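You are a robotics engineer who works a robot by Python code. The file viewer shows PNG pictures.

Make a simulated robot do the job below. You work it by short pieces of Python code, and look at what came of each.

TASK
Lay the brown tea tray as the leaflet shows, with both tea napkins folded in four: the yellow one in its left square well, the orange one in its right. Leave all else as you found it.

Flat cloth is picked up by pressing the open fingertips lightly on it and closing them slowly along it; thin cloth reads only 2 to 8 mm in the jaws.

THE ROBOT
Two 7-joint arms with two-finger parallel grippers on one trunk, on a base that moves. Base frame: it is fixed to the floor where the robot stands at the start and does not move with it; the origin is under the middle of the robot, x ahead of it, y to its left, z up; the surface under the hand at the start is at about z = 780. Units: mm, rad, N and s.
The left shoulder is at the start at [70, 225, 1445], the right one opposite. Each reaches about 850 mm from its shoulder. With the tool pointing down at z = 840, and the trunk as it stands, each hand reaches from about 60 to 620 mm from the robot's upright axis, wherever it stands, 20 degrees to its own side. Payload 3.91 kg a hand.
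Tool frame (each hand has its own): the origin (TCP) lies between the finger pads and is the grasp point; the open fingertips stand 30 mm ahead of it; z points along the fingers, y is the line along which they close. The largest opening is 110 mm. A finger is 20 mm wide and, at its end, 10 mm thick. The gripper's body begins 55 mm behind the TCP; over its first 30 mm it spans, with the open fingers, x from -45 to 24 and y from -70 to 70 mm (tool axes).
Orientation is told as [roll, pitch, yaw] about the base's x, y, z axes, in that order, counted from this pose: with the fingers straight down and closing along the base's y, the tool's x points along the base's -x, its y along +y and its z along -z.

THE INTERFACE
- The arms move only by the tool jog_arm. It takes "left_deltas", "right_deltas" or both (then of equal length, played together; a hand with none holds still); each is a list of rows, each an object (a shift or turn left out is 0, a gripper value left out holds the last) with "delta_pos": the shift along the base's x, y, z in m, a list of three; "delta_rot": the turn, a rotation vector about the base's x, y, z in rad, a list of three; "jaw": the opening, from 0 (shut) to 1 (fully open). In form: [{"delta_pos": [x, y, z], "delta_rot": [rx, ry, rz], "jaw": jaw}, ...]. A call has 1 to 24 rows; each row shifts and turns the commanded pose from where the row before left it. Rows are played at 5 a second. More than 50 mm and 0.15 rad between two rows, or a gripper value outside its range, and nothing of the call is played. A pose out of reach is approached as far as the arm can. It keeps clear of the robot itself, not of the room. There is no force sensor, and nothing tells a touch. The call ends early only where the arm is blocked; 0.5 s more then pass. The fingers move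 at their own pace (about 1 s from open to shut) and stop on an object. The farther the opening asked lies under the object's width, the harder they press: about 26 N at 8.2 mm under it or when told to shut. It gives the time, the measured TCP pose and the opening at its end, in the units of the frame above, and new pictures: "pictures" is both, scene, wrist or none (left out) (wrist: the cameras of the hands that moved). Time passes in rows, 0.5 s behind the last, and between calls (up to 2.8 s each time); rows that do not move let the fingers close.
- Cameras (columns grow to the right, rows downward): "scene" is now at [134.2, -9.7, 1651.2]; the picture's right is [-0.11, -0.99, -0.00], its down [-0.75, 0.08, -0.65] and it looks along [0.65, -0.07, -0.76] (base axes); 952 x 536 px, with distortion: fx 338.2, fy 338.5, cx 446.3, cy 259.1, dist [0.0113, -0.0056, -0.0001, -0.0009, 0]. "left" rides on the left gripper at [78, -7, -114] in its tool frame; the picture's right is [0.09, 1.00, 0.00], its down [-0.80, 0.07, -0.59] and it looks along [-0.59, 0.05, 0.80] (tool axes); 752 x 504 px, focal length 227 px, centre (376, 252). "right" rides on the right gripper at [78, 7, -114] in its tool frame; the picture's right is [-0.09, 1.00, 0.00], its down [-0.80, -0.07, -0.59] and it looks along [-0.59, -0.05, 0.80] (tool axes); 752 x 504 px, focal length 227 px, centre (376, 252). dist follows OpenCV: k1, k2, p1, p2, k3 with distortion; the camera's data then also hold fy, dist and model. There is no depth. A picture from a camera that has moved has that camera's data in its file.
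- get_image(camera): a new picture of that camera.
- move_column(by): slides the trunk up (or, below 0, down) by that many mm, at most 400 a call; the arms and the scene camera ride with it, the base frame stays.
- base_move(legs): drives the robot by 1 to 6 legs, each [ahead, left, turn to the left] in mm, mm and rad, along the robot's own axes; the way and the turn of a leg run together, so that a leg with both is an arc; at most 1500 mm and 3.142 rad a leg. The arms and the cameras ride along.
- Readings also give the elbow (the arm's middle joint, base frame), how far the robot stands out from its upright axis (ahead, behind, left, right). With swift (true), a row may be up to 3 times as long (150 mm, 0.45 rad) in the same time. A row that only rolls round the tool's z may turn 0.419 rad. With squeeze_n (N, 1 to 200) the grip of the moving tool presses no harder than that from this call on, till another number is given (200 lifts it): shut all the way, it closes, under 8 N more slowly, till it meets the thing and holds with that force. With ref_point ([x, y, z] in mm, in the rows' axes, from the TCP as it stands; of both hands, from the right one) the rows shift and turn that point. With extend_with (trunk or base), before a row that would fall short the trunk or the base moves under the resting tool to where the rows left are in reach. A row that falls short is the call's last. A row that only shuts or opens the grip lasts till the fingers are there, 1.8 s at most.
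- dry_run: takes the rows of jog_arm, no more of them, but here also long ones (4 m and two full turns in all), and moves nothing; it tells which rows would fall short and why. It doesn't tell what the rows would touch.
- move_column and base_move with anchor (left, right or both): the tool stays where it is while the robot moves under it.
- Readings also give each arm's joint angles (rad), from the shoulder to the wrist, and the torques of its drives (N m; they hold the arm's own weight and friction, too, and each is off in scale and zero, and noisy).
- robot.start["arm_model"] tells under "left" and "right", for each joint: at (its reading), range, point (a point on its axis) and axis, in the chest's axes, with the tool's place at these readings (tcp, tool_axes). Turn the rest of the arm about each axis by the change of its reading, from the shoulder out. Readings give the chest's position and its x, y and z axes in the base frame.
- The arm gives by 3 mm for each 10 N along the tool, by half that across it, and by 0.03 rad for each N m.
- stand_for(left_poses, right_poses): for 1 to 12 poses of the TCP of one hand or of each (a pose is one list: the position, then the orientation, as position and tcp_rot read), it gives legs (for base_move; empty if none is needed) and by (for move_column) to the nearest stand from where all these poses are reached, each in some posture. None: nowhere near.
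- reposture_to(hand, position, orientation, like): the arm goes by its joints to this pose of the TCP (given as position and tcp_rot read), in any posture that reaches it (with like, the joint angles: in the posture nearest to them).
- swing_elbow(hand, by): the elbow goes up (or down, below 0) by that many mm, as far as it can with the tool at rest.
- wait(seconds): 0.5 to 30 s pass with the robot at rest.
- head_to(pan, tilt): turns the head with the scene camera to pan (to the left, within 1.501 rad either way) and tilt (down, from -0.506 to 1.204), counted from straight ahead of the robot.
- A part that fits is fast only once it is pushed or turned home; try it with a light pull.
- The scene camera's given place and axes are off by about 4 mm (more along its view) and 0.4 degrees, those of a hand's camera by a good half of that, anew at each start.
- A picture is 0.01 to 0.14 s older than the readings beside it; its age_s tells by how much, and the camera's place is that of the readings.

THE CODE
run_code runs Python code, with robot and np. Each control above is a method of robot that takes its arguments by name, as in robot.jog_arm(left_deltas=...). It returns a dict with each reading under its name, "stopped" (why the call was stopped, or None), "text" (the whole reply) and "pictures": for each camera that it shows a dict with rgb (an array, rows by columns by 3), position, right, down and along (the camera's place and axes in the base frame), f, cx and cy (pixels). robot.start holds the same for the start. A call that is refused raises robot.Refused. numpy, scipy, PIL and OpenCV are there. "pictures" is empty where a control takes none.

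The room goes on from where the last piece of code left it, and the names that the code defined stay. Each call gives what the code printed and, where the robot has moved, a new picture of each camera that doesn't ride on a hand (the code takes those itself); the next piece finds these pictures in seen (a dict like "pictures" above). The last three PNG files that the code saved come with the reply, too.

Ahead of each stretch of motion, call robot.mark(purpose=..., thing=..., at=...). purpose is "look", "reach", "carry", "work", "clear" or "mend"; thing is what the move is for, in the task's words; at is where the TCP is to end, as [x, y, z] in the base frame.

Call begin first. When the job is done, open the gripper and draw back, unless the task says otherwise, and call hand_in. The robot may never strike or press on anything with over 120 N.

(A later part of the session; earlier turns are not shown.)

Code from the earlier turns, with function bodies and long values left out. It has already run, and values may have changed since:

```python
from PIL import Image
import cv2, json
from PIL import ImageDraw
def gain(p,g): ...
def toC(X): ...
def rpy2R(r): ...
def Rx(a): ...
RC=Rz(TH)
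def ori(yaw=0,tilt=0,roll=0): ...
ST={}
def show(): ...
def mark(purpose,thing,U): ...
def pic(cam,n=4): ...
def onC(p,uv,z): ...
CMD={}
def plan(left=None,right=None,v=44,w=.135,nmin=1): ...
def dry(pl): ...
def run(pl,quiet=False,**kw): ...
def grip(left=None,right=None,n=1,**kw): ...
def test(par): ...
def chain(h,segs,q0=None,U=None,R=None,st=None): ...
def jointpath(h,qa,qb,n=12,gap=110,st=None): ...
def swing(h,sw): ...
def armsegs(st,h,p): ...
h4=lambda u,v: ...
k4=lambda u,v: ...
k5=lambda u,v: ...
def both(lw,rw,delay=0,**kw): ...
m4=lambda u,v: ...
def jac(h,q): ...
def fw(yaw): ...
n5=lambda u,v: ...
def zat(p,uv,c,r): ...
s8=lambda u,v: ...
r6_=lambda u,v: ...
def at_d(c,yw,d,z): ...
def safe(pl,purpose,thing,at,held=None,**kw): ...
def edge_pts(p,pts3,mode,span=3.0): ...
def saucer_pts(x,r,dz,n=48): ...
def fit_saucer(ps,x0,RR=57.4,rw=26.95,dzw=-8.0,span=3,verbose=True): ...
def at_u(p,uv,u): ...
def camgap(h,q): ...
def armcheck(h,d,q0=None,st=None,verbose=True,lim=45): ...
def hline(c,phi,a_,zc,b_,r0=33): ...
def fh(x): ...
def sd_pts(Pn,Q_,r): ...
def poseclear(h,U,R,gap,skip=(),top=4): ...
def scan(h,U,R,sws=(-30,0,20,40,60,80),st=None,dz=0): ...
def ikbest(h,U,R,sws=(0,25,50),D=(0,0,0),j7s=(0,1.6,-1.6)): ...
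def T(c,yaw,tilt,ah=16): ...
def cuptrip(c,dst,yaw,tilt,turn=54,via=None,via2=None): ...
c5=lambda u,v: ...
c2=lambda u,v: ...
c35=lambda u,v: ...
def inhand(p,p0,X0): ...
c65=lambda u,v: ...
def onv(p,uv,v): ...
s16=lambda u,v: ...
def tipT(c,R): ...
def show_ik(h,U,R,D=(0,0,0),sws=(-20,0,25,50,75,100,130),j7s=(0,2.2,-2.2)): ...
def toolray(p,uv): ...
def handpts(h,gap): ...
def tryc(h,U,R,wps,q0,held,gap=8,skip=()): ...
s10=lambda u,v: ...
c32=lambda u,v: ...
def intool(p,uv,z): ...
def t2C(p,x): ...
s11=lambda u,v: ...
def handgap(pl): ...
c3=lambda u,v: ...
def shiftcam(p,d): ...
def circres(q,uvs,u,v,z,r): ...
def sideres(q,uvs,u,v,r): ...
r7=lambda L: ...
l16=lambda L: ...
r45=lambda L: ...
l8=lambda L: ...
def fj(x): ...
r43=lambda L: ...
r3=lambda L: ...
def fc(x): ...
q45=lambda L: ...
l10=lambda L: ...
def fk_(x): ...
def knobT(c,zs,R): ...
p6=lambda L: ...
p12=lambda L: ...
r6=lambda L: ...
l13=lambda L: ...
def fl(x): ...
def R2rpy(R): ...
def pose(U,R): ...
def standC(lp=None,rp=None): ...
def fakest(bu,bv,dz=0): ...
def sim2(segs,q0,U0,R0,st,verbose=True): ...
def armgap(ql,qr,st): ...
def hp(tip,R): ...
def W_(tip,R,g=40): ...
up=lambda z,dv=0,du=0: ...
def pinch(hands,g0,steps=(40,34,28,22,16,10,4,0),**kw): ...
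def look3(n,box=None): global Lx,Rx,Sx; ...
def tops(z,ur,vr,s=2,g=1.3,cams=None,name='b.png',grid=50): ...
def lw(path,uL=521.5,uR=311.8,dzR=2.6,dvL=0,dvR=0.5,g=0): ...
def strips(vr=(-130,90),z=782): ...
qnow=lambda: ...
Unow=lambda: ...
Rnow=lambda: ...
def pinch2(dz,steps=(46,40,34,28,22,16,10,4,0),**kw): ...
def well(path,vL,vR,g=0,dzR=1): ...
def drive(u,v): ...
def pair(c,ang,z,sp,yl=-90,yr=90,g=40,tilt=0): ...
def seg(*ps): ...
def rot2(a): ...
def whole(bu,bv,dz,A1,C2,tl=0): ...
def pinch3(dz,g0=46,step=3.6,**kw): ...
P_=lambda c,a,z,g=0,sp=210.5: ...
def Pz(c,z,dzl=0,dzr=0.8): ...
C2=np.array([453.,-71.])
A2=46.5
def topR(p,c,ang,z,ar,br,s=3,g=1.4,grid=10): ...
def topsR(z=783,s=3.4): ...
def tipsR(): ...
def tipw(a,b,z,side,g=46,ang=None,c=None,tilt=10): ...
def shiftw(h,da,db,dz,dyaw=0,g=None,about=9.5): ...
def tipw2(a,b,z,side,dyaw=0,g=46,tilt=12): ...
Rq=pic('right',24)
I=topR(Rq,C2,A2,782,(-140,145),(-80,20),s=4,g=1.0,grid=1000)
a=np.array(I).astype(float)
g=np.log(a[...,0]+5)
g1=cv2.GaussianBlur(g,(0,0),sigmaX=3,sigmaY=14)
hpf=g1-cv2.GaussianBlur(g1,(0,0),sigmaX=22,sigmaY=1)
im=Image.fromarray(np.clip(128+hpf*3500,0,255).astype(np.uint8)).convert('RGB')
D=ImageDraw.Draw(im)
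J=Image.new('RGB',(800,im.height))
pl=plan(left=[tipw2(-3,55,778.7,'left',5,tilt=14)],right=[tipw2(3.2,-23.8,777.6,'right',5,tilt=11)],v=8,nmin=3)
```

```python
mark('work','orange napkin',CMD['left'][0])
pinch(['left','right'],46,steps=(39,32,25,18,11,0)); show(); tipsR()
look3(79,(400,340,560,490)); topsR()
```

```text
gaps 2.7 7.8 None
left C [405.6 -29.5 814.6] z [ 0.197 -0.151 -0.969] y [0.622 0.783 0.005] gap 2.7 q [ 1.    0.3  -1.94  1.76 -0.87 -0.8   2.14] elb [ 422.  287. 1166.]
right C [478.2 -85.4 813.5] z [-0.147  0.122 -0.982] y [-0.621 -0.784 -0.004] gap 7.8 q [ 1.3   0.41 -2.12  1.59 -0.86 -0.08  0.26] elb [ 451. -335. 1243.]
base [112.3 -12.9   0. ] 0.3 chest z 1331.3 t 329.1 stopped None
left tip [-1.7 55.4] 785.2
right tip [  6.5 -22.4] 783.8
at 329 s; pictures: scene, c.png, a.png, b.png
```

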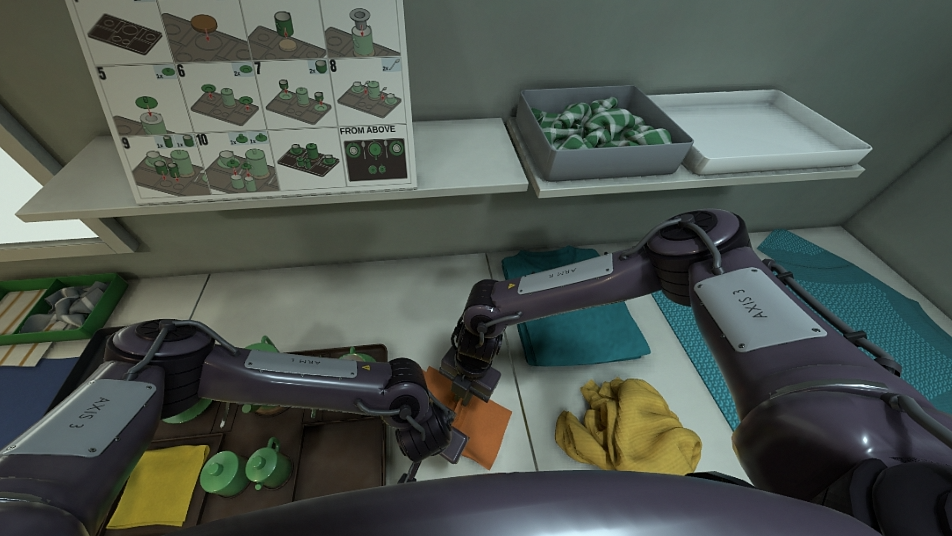

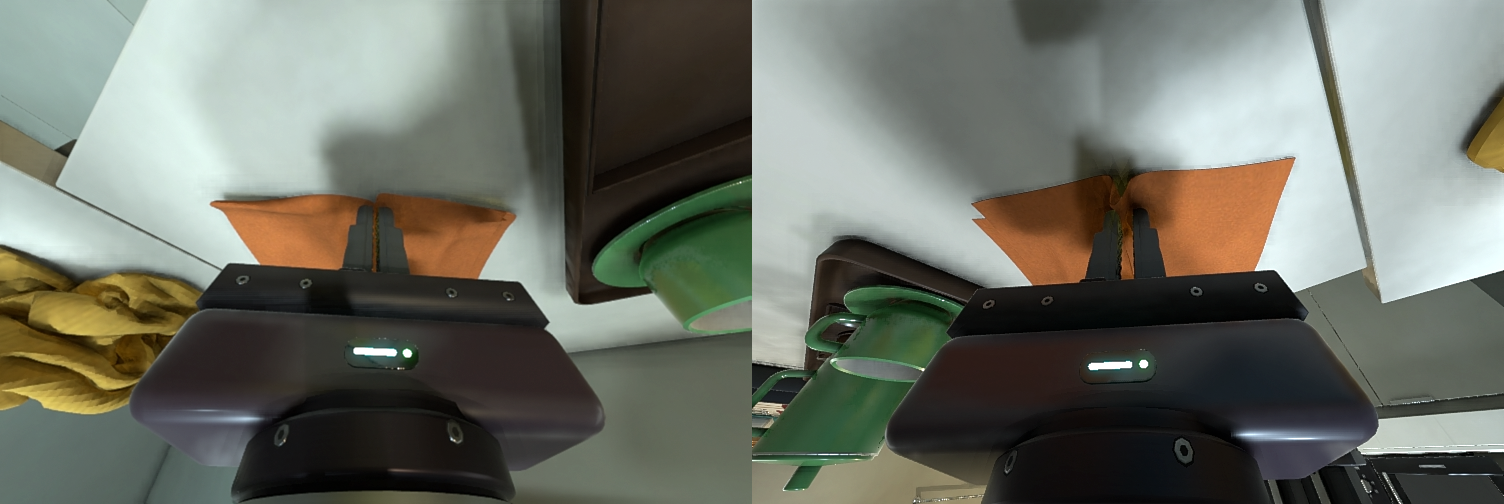

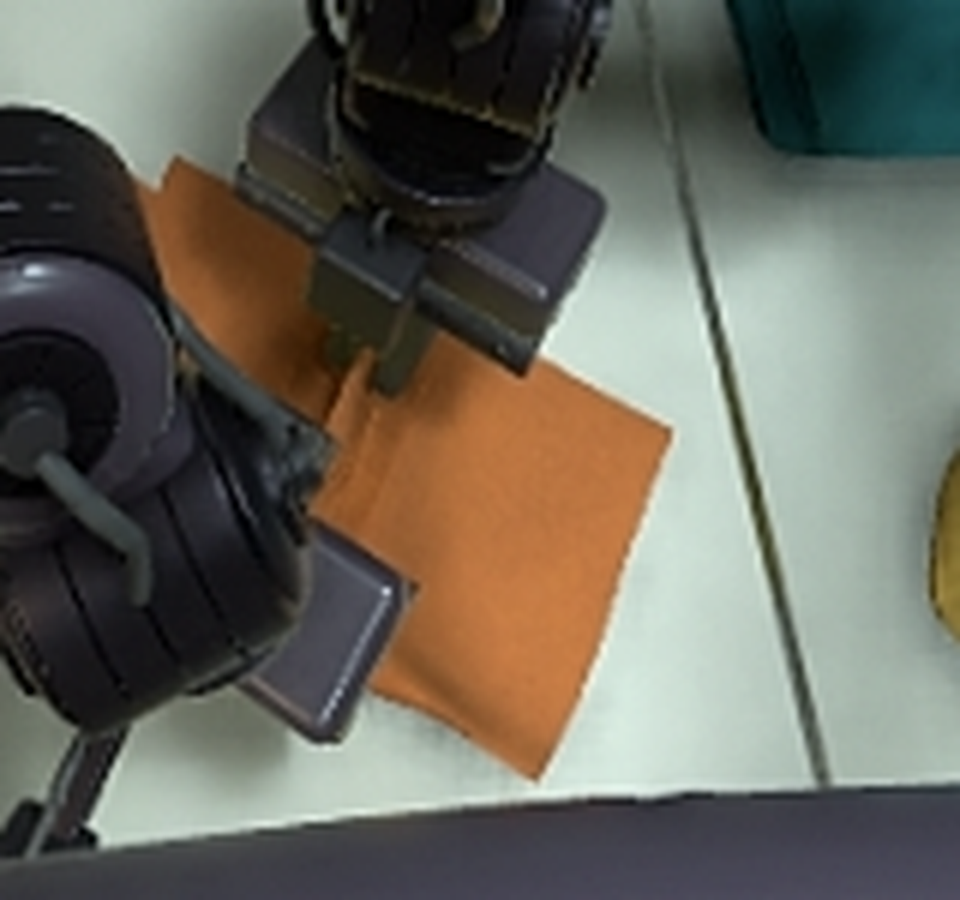

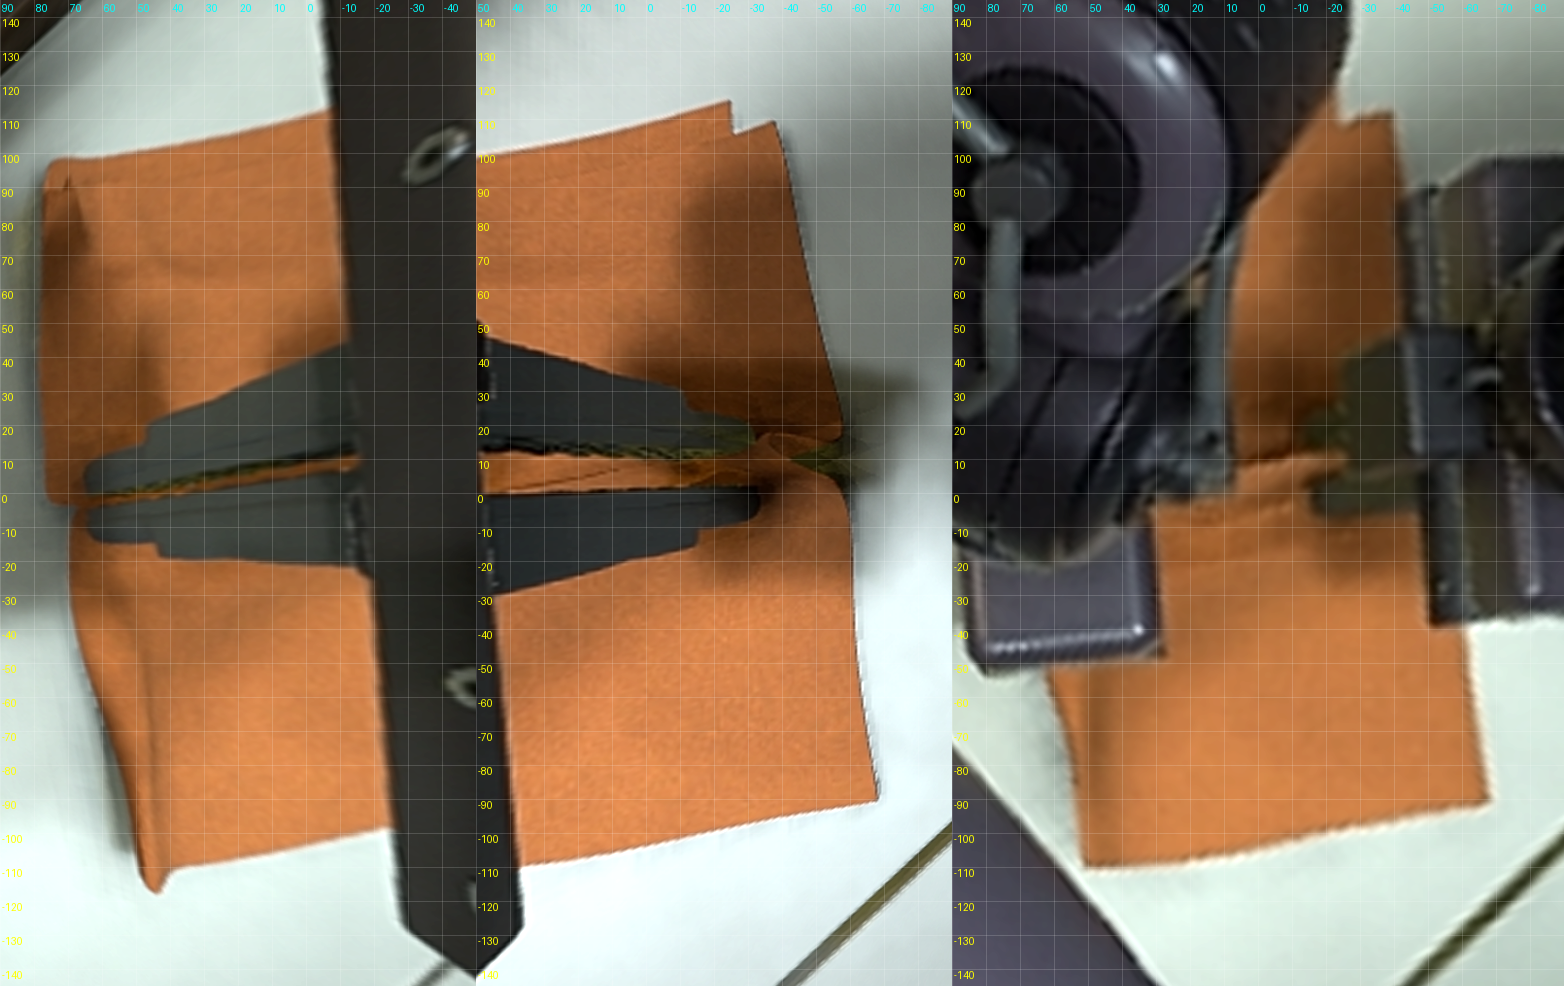

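```python
def pr(c,ang,z,sp=78,g=0,dzr=-0.5):
    d=np.array([-np.sin(np.radians(ang)),np.cos(np.radians(ang))])*sp/2
    return W_([c[0]+d[0],c[1]+d[1],z],ori(-91+ang,14),g),W_([c[0]-d[0],c[1]-d[1],z+dzr],ori(89+ang,11),g)
cP=np.array([442.7,-59.4])
pl=plan(**seg(pr(cP,52.5,815),pr(cP+[-2,1],50,880),pr(cP+[-12,8],40,918),pr(cP+[-30,18],27,930),pr(cP+[-48,29],13,932),pr((376,-18),0,930)),v=24,w=.10)
print(handgap(pl))
safe(pl,'carry','orange napkin',pl['left']['P'][-1])
look3(80,(380,380,540,520))
a=Image.fromarray(gain(Lx,1.4)['rgb']).crop((296,115,436,285)).resize((770,935),Image.LANCZOS)
b=Image.fromarray(gain(Rx,1.5)['rgb']).crop((310,115,450,285)).resize((770,935),Image.LANCZOS)
I=Image.new('RGB',(1540,935)); I.paste(a,(0,0)); I.paste(b,(770,0)); I.save('b.png')
```

```text
[28, 28, 27, 27, 27, 27, 27, 27, 27, 27, 27, 27, 27, 27, 27, 27, 27]
left clearances [(('finger', 'counter'), (-1.1, 0.0))]
left maxerr 0.0 margins [1.65 0.7  0.62 0.25 0.16 1.21 0.59] maxstep 0.11 swivel [83, 83, 83, 84, 88, 90, 91, 92, 92] end [ 1.31  0.6  -1.8   2.26 -1.15 -0.4   1.53] []
   camgap [98, 98, 100, 101, 102, 103, 103, 102, 100, 99, 97, 95, 93, 92, 90, 90, 89]
right clearances [(('finger', 'counter'), (-2.2, 0.0))]
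right maxerr 0.0 margins [1.44 0.81 0.44 0.22 0.35 1.63 1.39] maxstep 0.13 swivel [114, 114, 113, 111, 108, 105, 103, 100, 99] end [ 1.43  0.6  -1.91  2.29 -1.12 -0.38  1.61] []
   camgap [80, 81, 81, 81, 82, 83, 84, 84, 84, 85, 85, 86, 87, 89, 90, 91, 91]
16 rows; every row is in reach
err {'left': (array([1.1, 1.1, 0.7]), array([-0.26,  0.12, -0.02])), 'right': (array([-1.4,  2.4,  0.2]), array([ 0.12, -0.  ,  0.03]))}
left C [377.3  29.4 962.4] z [-0.006 -0.246 -0.969] y [ 1.    -0.018 -0.002] gap 2.7 q [ 1.37  0.61 -1.86  2.29 -1.11 -0.39  1.54] elb [ 431.  371. 1275.]
right C [374.5 -60.4 961.3] z [ 0.003  0.193 -0.981] y [-1.     0.017  0.   ] gap 2.2 q [ 1.42  0.58 -1.9   2.31 -1.14 -0.39  1.65] elb [ 444. -382. 1286.]
base [112.3 -12.9   0. ] 0.3 chest z 1330.4 t 332.8 stopped None
at 333 s; pictures: scene, c.png, a.png, b.png
```

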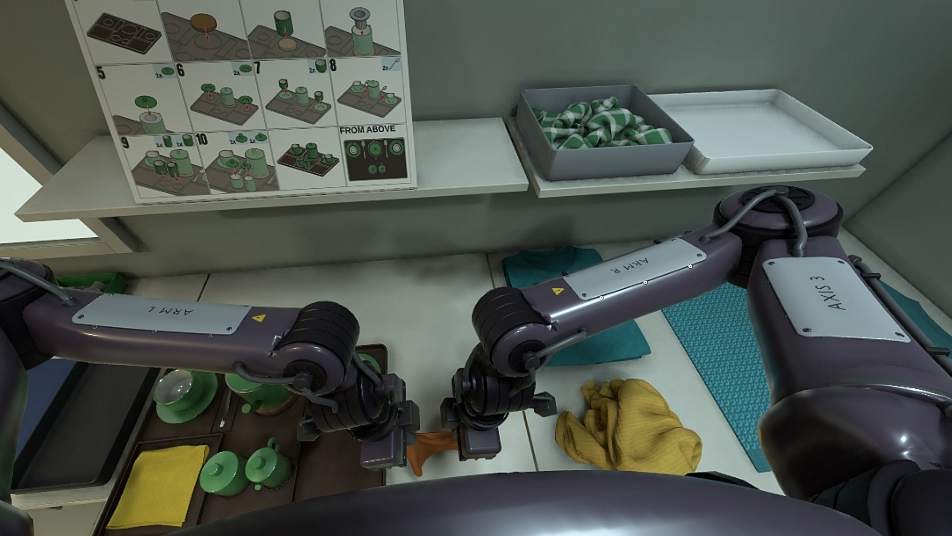

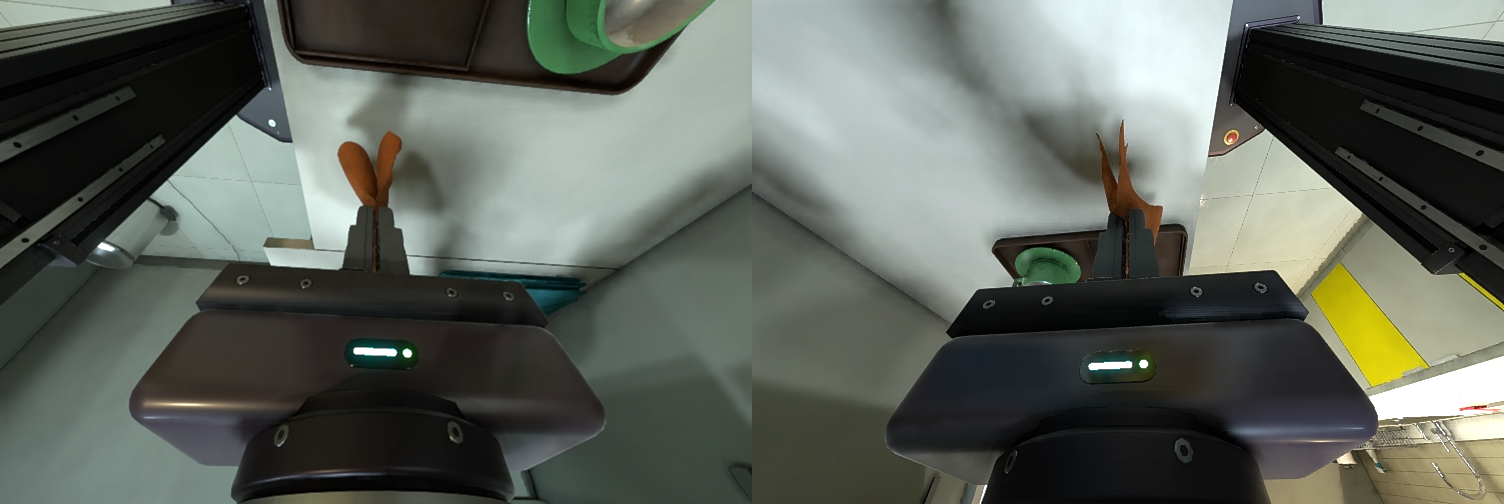

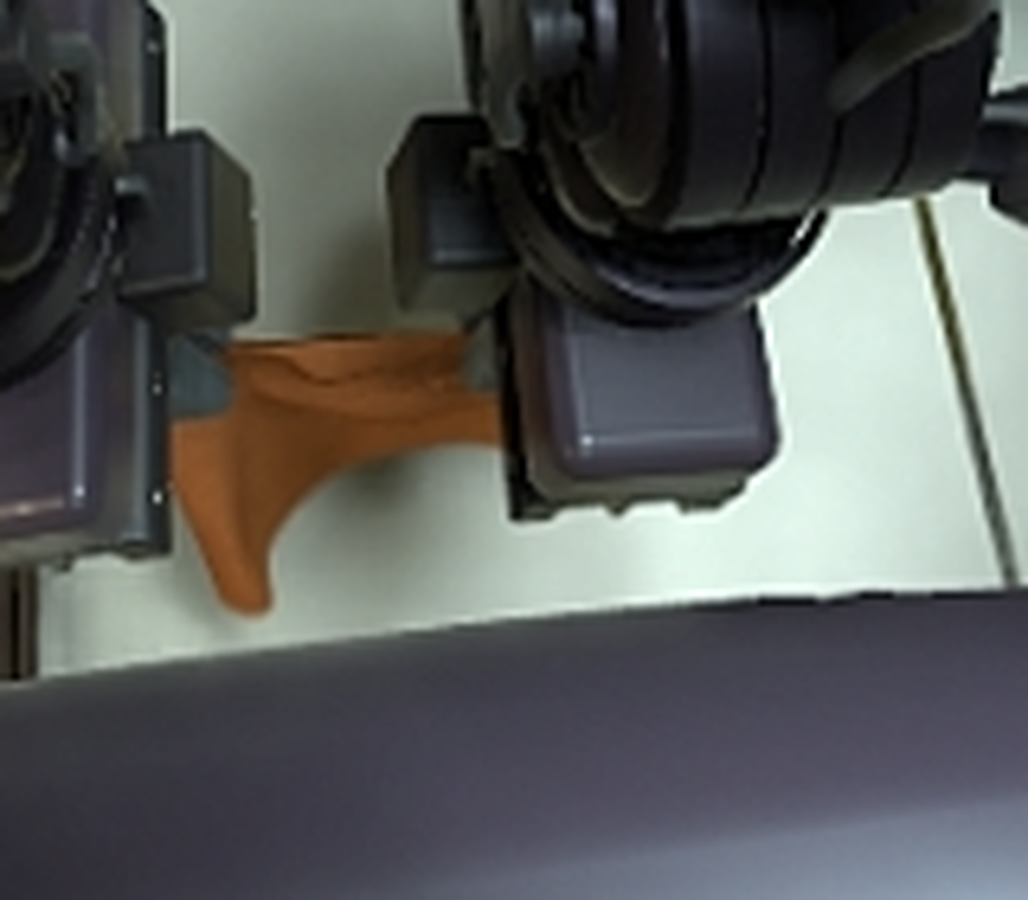

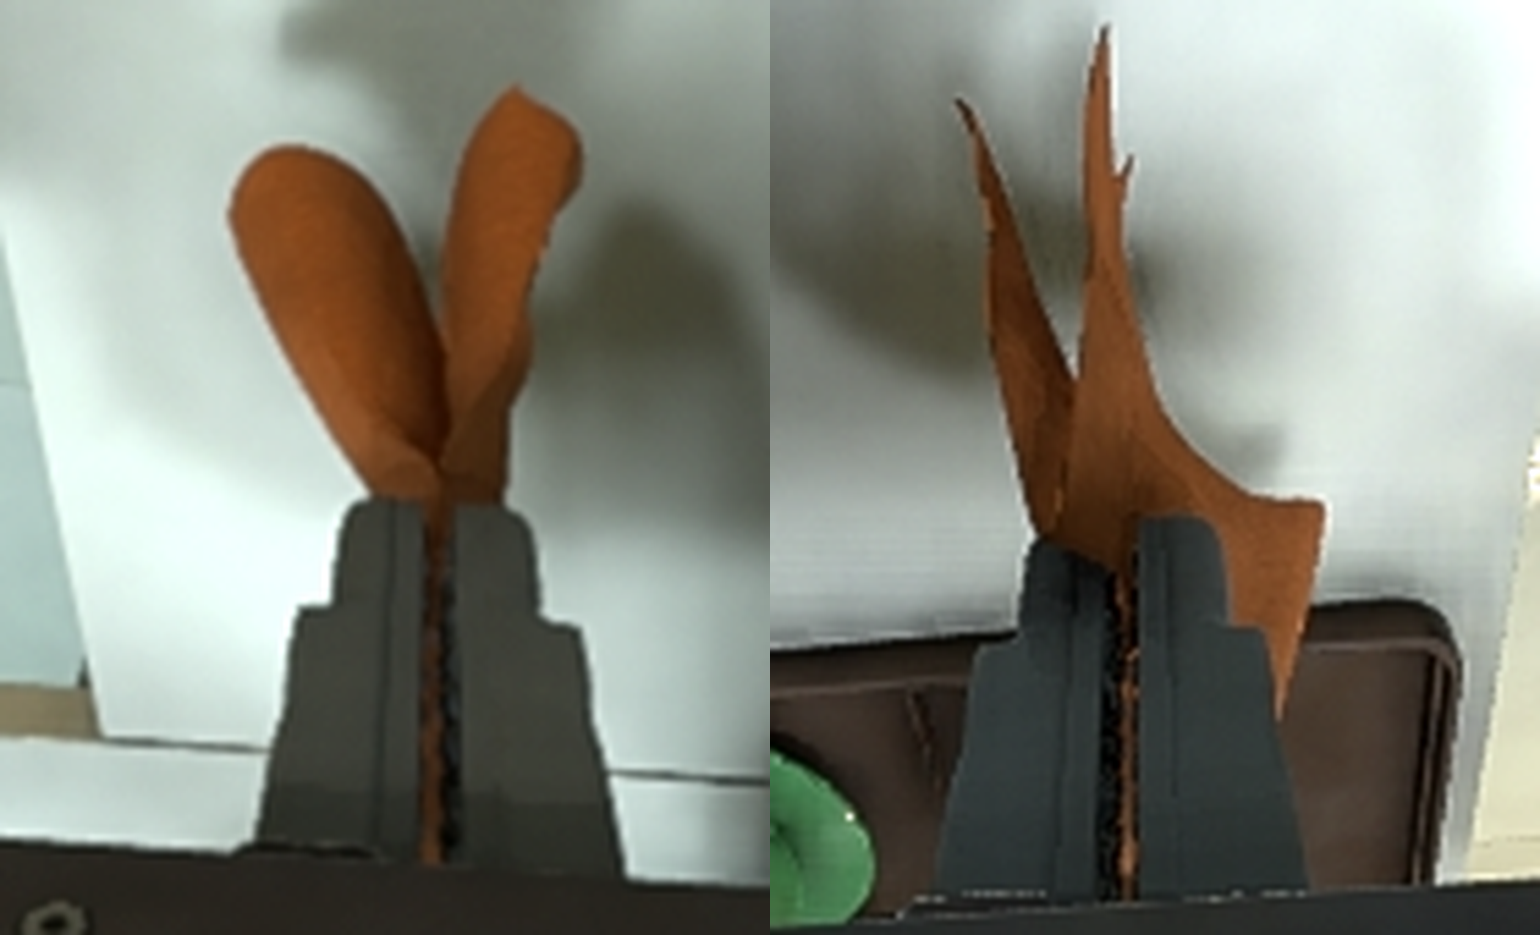

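```python
for z in (815,828,840):
    print(z,'L far',onC(Lx,[390,131],z).round(0),onC(Lx,[401,143],z).round(0),'L near',onC(Lx,[350,142],z).round(0),onC(Lx,[338,153],z).round(0),'| R far',onC(Rx,[344.5,133],z).round(0),'R near',onC(Rx,[371,120],z).round(0),onC(Rx,[375.5,143],z).round(0))
def tipsC():
    for h in CMD: print(h,'tip',(toC(ST[h+'_position'])+RC.T@rpy2R(ST[h+'_tcp_rot'])@np.array([0,0,30.3])).round(1))
tipsC()
for h in CMD:
    print(h,min(poseclear(h,CMD[h][0]+t*np.array([-71,194,0]),CMD[h][1],4)[0] for t in np.linspace(0,1,20)))
```

```text
815 L far [389.  35. 815.] [402.  24. 815.] L near [348.  20. 815.] [334.   7. 815.] | R far [402. -75. 815.] R near [374. -84. 815.] [371. -62. 815.]
828 L far [388.  40. 828.] [400.  30. 828.] L near [349.  27. 828.] [336.  14. 828.] | R far [400. -80. 828.] R near [373. -88. 828.] [371. -67. 828.]
840 L far [387.  45. 840.] [399.  35. 840.] L near [350.  32. 840.] [338.  20. 840.] | R far [398. -84. 840.] R near [373. -92. 840.] [371. -72. 840.]
left tip [377.1  22.  933. ]
right tip [374.6 -54.6 931.6]
left (91.3, 'finger', 'cream2')
right (145.7, 'finger', 'tray')
at 333 s; pictures: none, as the robot has not moved
```

```python
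mark('carry','orange napkin',[304,223,962])
r=drive(39,182); tipsC()
look3(81,(330,340,560,520))
tops(797,(260,500),(50,290),s=3.2,grid=10,g=2.4)
```

```text
left C [304.7 224.3 963.5] z [-0.004 -0.244 -0.97 ] y [ 1.    -0.026  0.002] gap 2.7 q [ 1.37  0.61 -1.86  2.29 -1.11 -0.39  1.54] elb [ 363.  564. 1273.]
right C [302.1 135.9 961.3] z [ 0.005  0.189 -0.982] y [-1.     0.026  0.   ] gap 2.2 q [ 1.42  0.58 -1.9   2.31 -1.14 -0.39  1.65] elb [ 363. -190. 1285.]
base [ 36.8 183.    0. ] -0.5 chest z 1332.0 t 335.4 stopped None
left tip [304.6 216.8 934.1]
right tip [302.3 141.6 931.5]
at 336 s; pictures: scene, c.png, a.png, b.png
```

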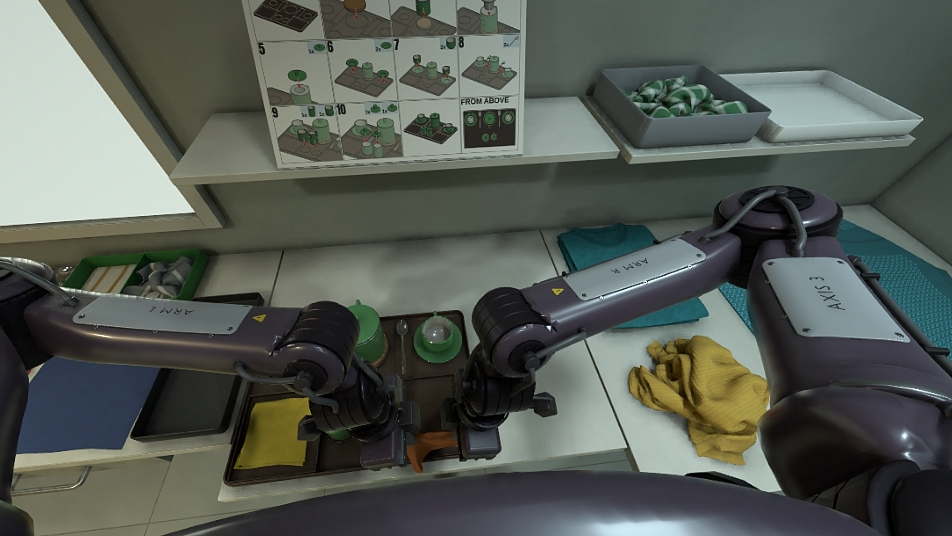

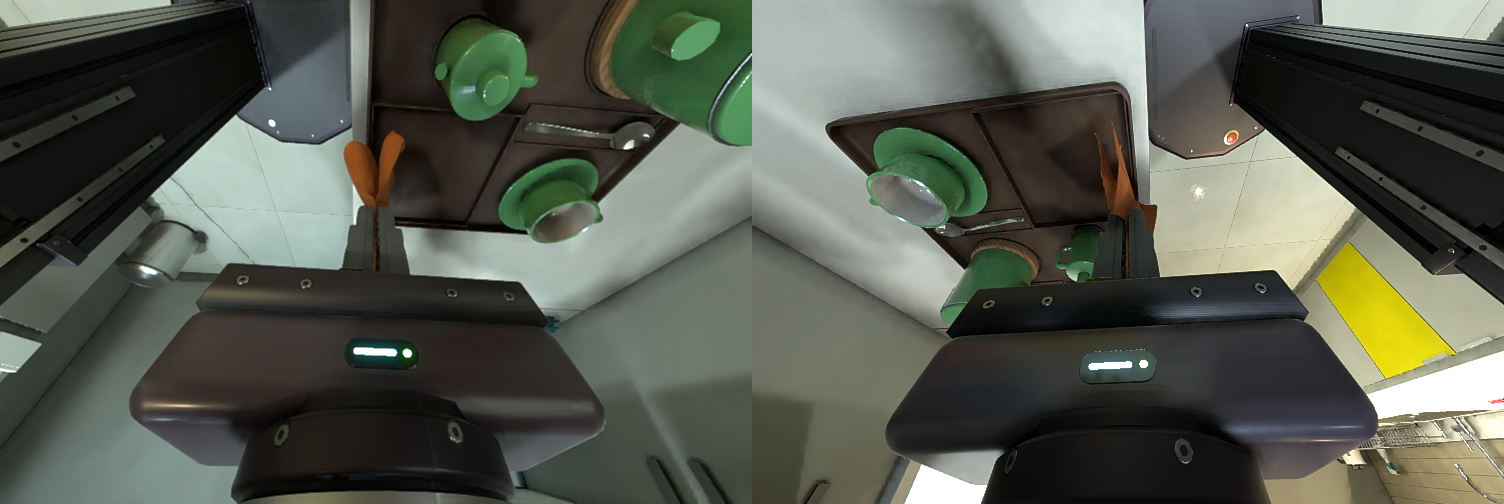

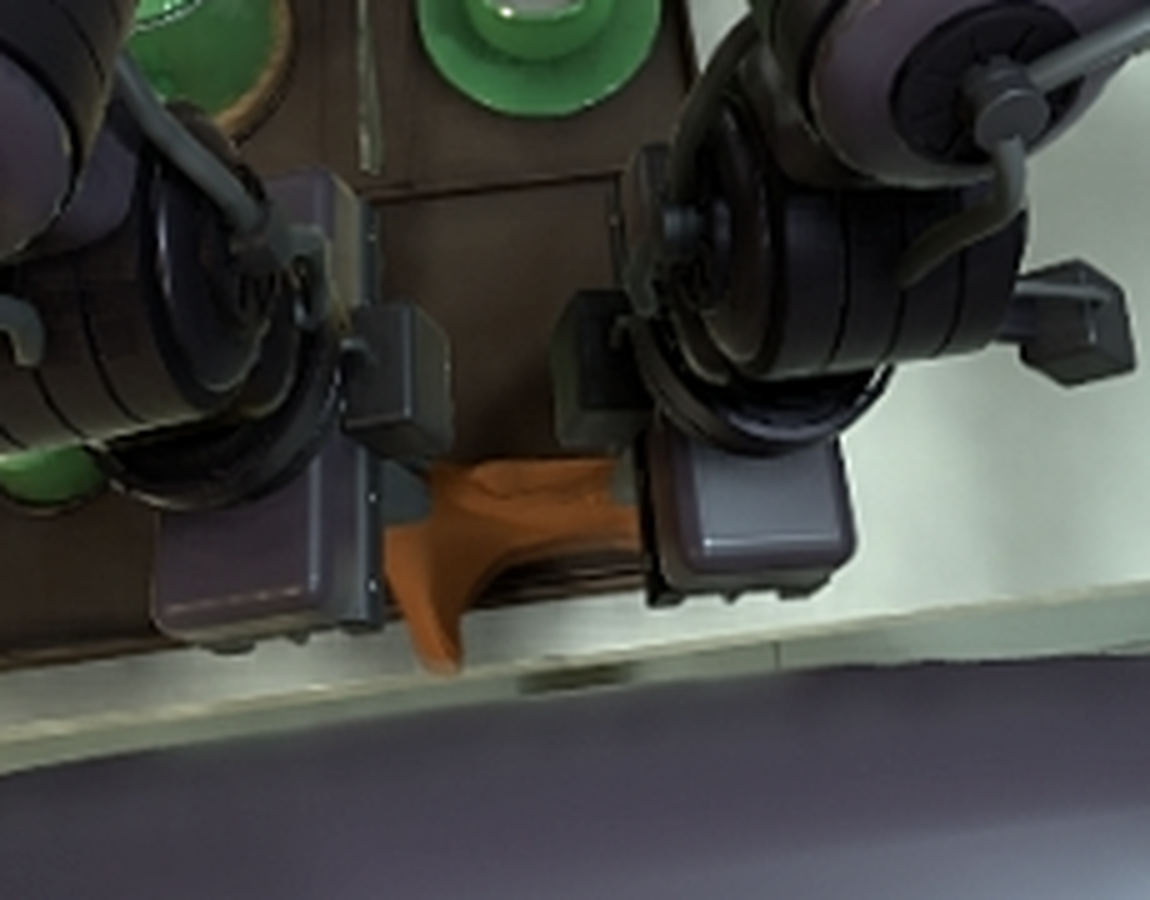

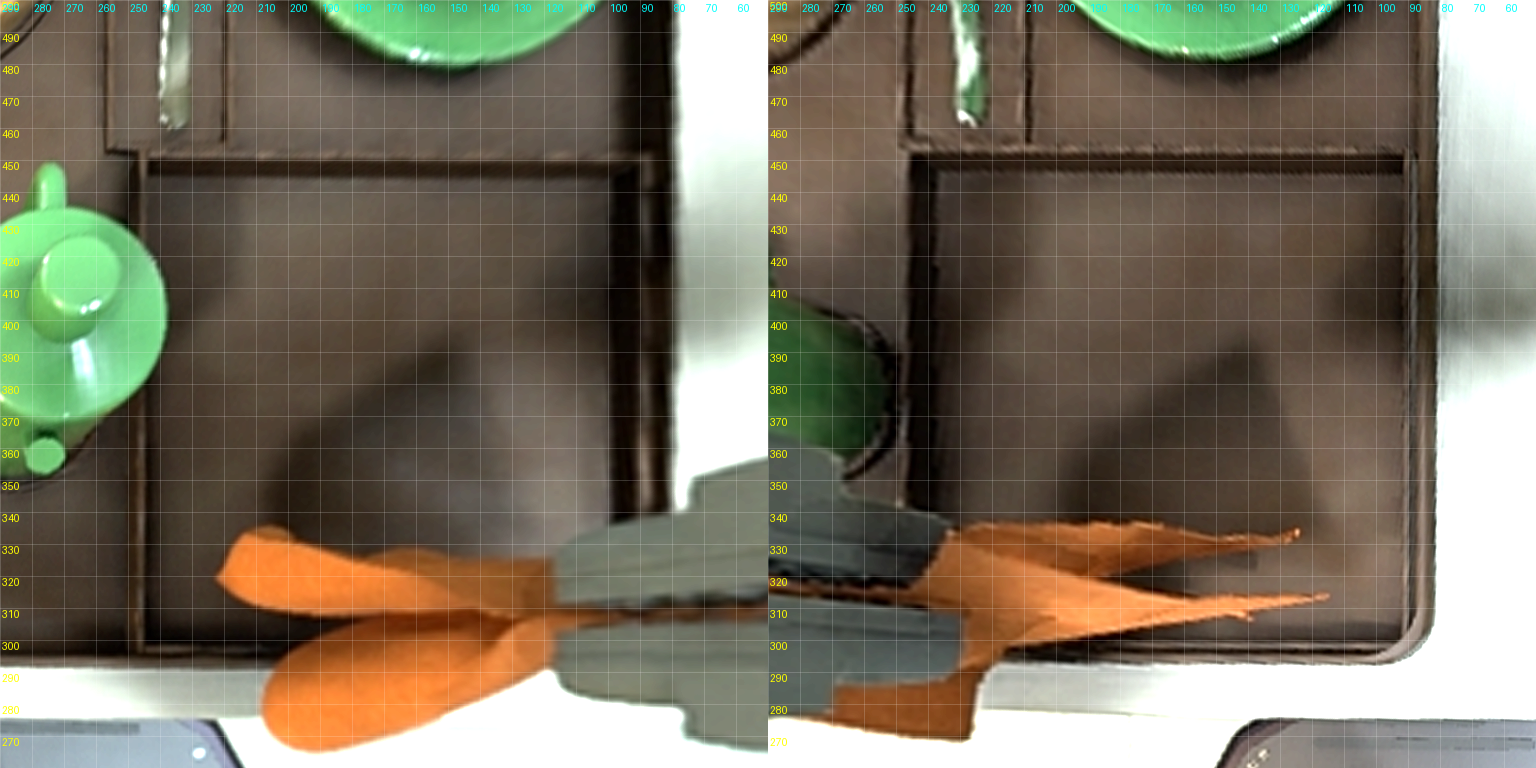

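```python
WL,WR=ori(-90.5,13.5),ori(89.5,11.5)
path=[(293,2,898),(322,1.5,880),(413,0,802),(421,0,796)]
pl=plan(left=[W_([u,213.5+dv,z],WL,0) for u,dv,z in path],right=[W_([u+0.5,136.3+dv,z-1],WR,0) for u,dv,z in path],v=17)
print(handgap(pl))
safe(pl,'carry','orange napkin',pl['left']['P'][-1]); tipsC()
look3(82,(360,340,520,500))
tops(790,(280,480),(60,270),s=3.6,grid=10,g=1.6)
```

```text
[25, 25, 26, 27, 27, 27, 27, 26, 26, 26, 26, 26, 26, 26, 26]
left clearances [(('body', 'cream2'), (11.5, 14.0)), (('finger', 'tray'), (12.2, 14.0)), (('finger', 'counter'), (16.2, 14.0)), (('finger', 'cream2'), (23.8, 12.1)), (('cam', 'pot'), (29.7, 14.0))]
left maxerr 0.0 margins [1.6  0.86 0.61 0.22 0.36 1.53 1.46] maxstep 0.07 swivel [95, 95, 94, 93, 94, 95, 96, 97, 97, 98, 99, 100, 101, 102, 102] end [ 1.2   0.46 -1.96  1.63 -0.81 -0.26  1.07] []
   camgap [90, 90, 89, 88, 87, 86, 85, 84, 83, 82, 82, 82, 82, 82, 82]
right clearances [(('finger', 'tray'), (11.2, 14.0)), (('finger', 'counter'), (15.2, 14.0))]
right maxerr 0.0 margins [1.55 0.88 0.56 0.21 0.33 1.54 1.35] maxstep 0.07 swivel [98, 98, 97, 97, 97, 98, 99, 100, 101, 102, 103, 104, 104, 105, 105] end [ 1.24  0.48 -2.01  1.65 -0.81 -0.25  1.09] []
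   camgap [91, 91, 90, 89, 87, 86, 85, 85, 84, 83, 83, 83, 83, 83, 83]
14 rows; every row is in reach
err {'left': (array([ 0.3, -2.3, -0.3]), array([-0.42,  0.  , -0.09])), 'right': (array([-2.2, -3.1, -0.2]), array([0.08, 0.22, 0.03]))}
left C [421.4 218.3 827.4] z [-0.002 -0.241 -0.971] y [ 1.   -0.01  0.  ] gap 2.7 q [ 1.19  0.47 -1.94  1.64 -0.82 -0.27  1.06] elb [ 366.  530. 1225.]
right C [419.3 127.2 826.4] z [-0.002  0.201 -0.98 ] y [-1.     0.008  0.004] gap 2.2 q [ 1.23  0.49 -1.99  1.67 -0.83 -0.27  1.08] elb [ 361. -166. 1232.]
base [ 36.8 183.    0. ] -0.5 chest z 1331.4 t 339.3 stopped None
left tip [421.3 211.  798. ]
right tip [419.2 133.3 796.7]
at 339 s; pictures: scene, c.png, a.png, b.png
```

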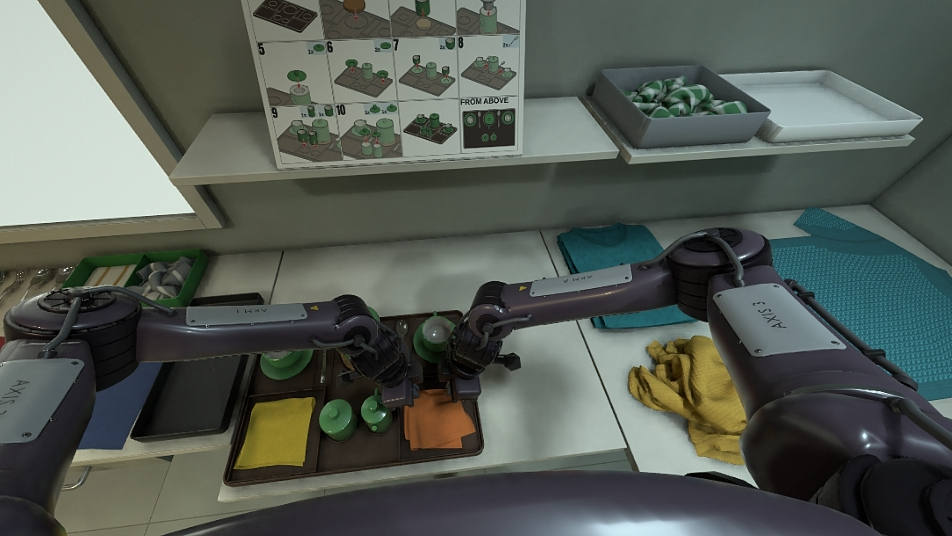

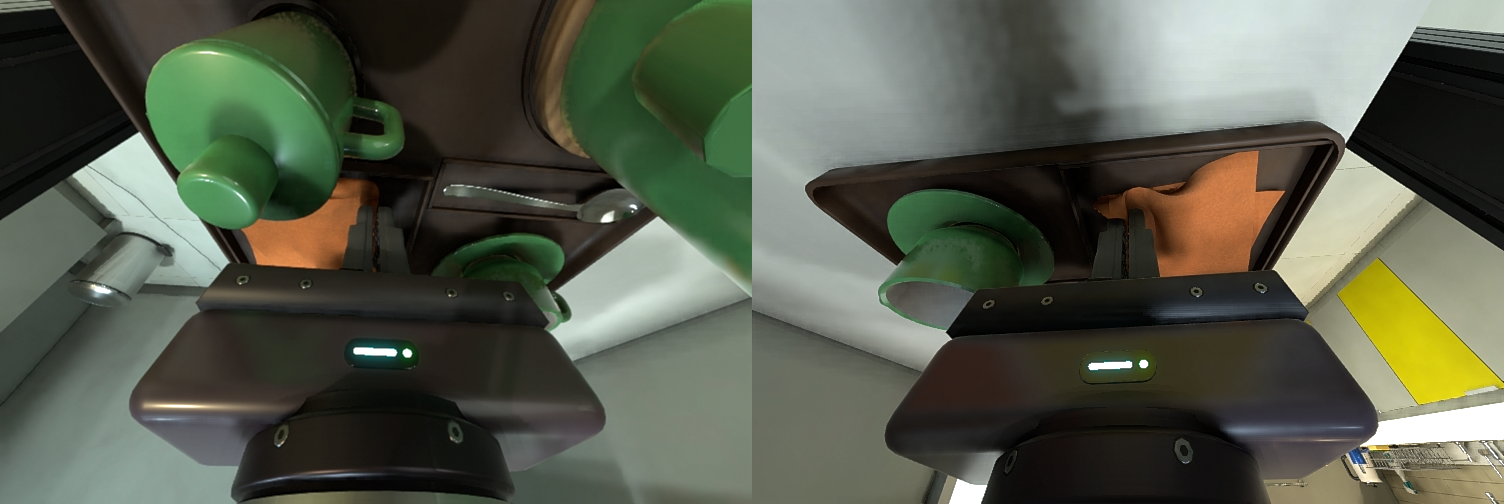

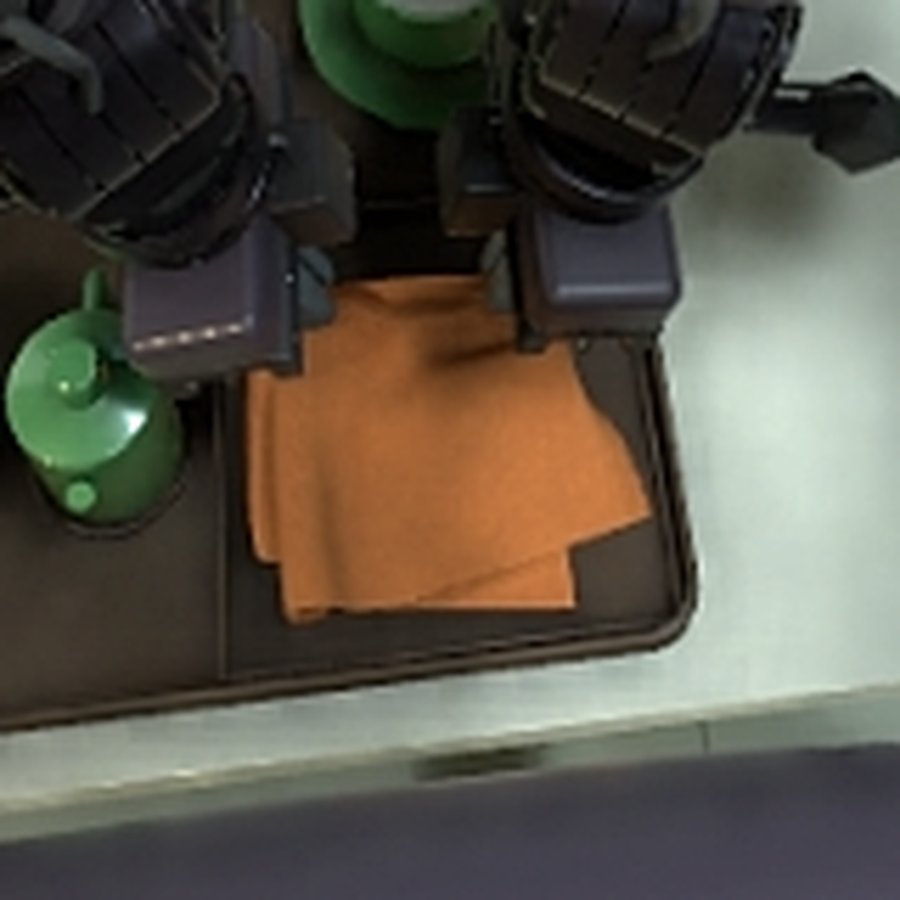

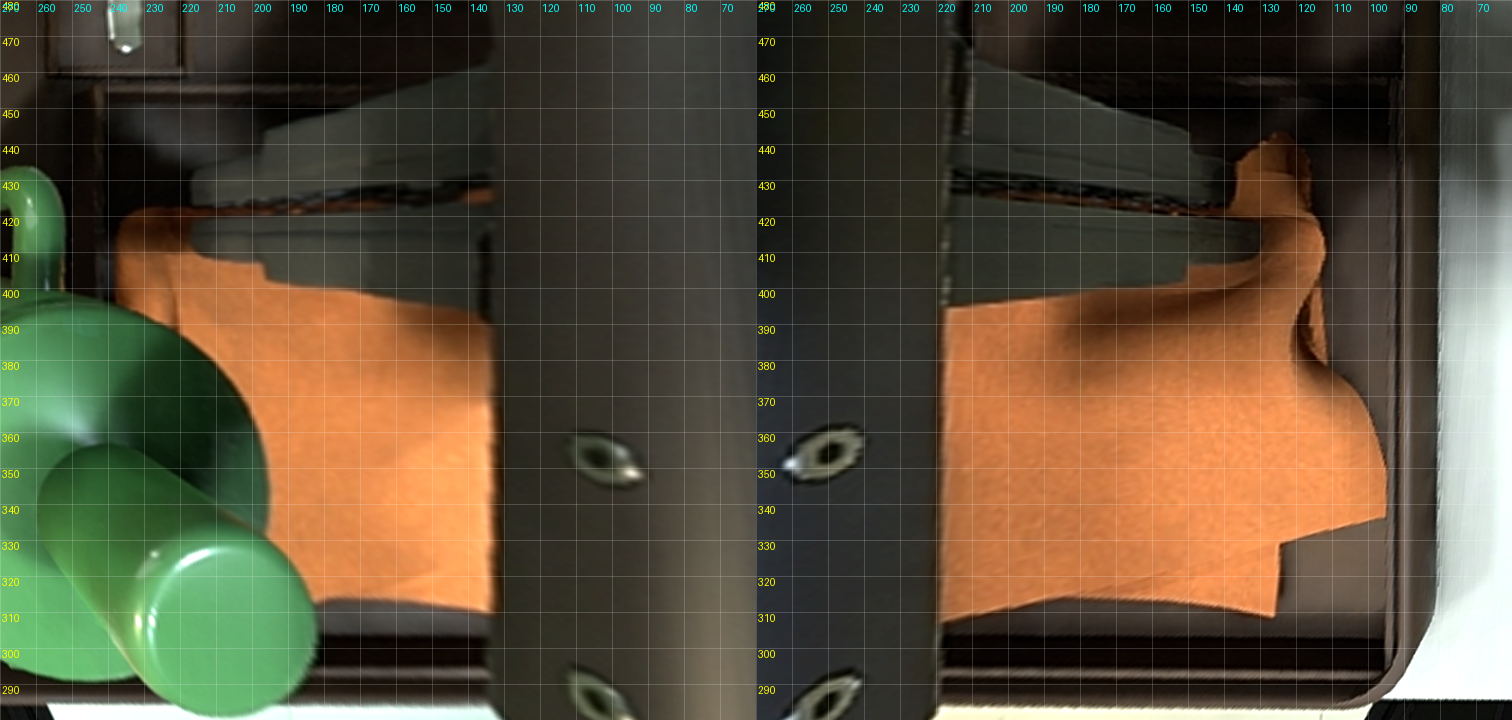

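```python
mark('clear','orange napkin',CMD['left'][0])
grip(left=32,right=32,n=2)
look3(83,(360,340,520,500))
tops(790,(280,480),(60,270),s=3.6,grid=10,g=1.6)
```

```text
gaps 32.4 32.1 None
at 345 s; pictures: scene, c.png, a.png, b.png
```

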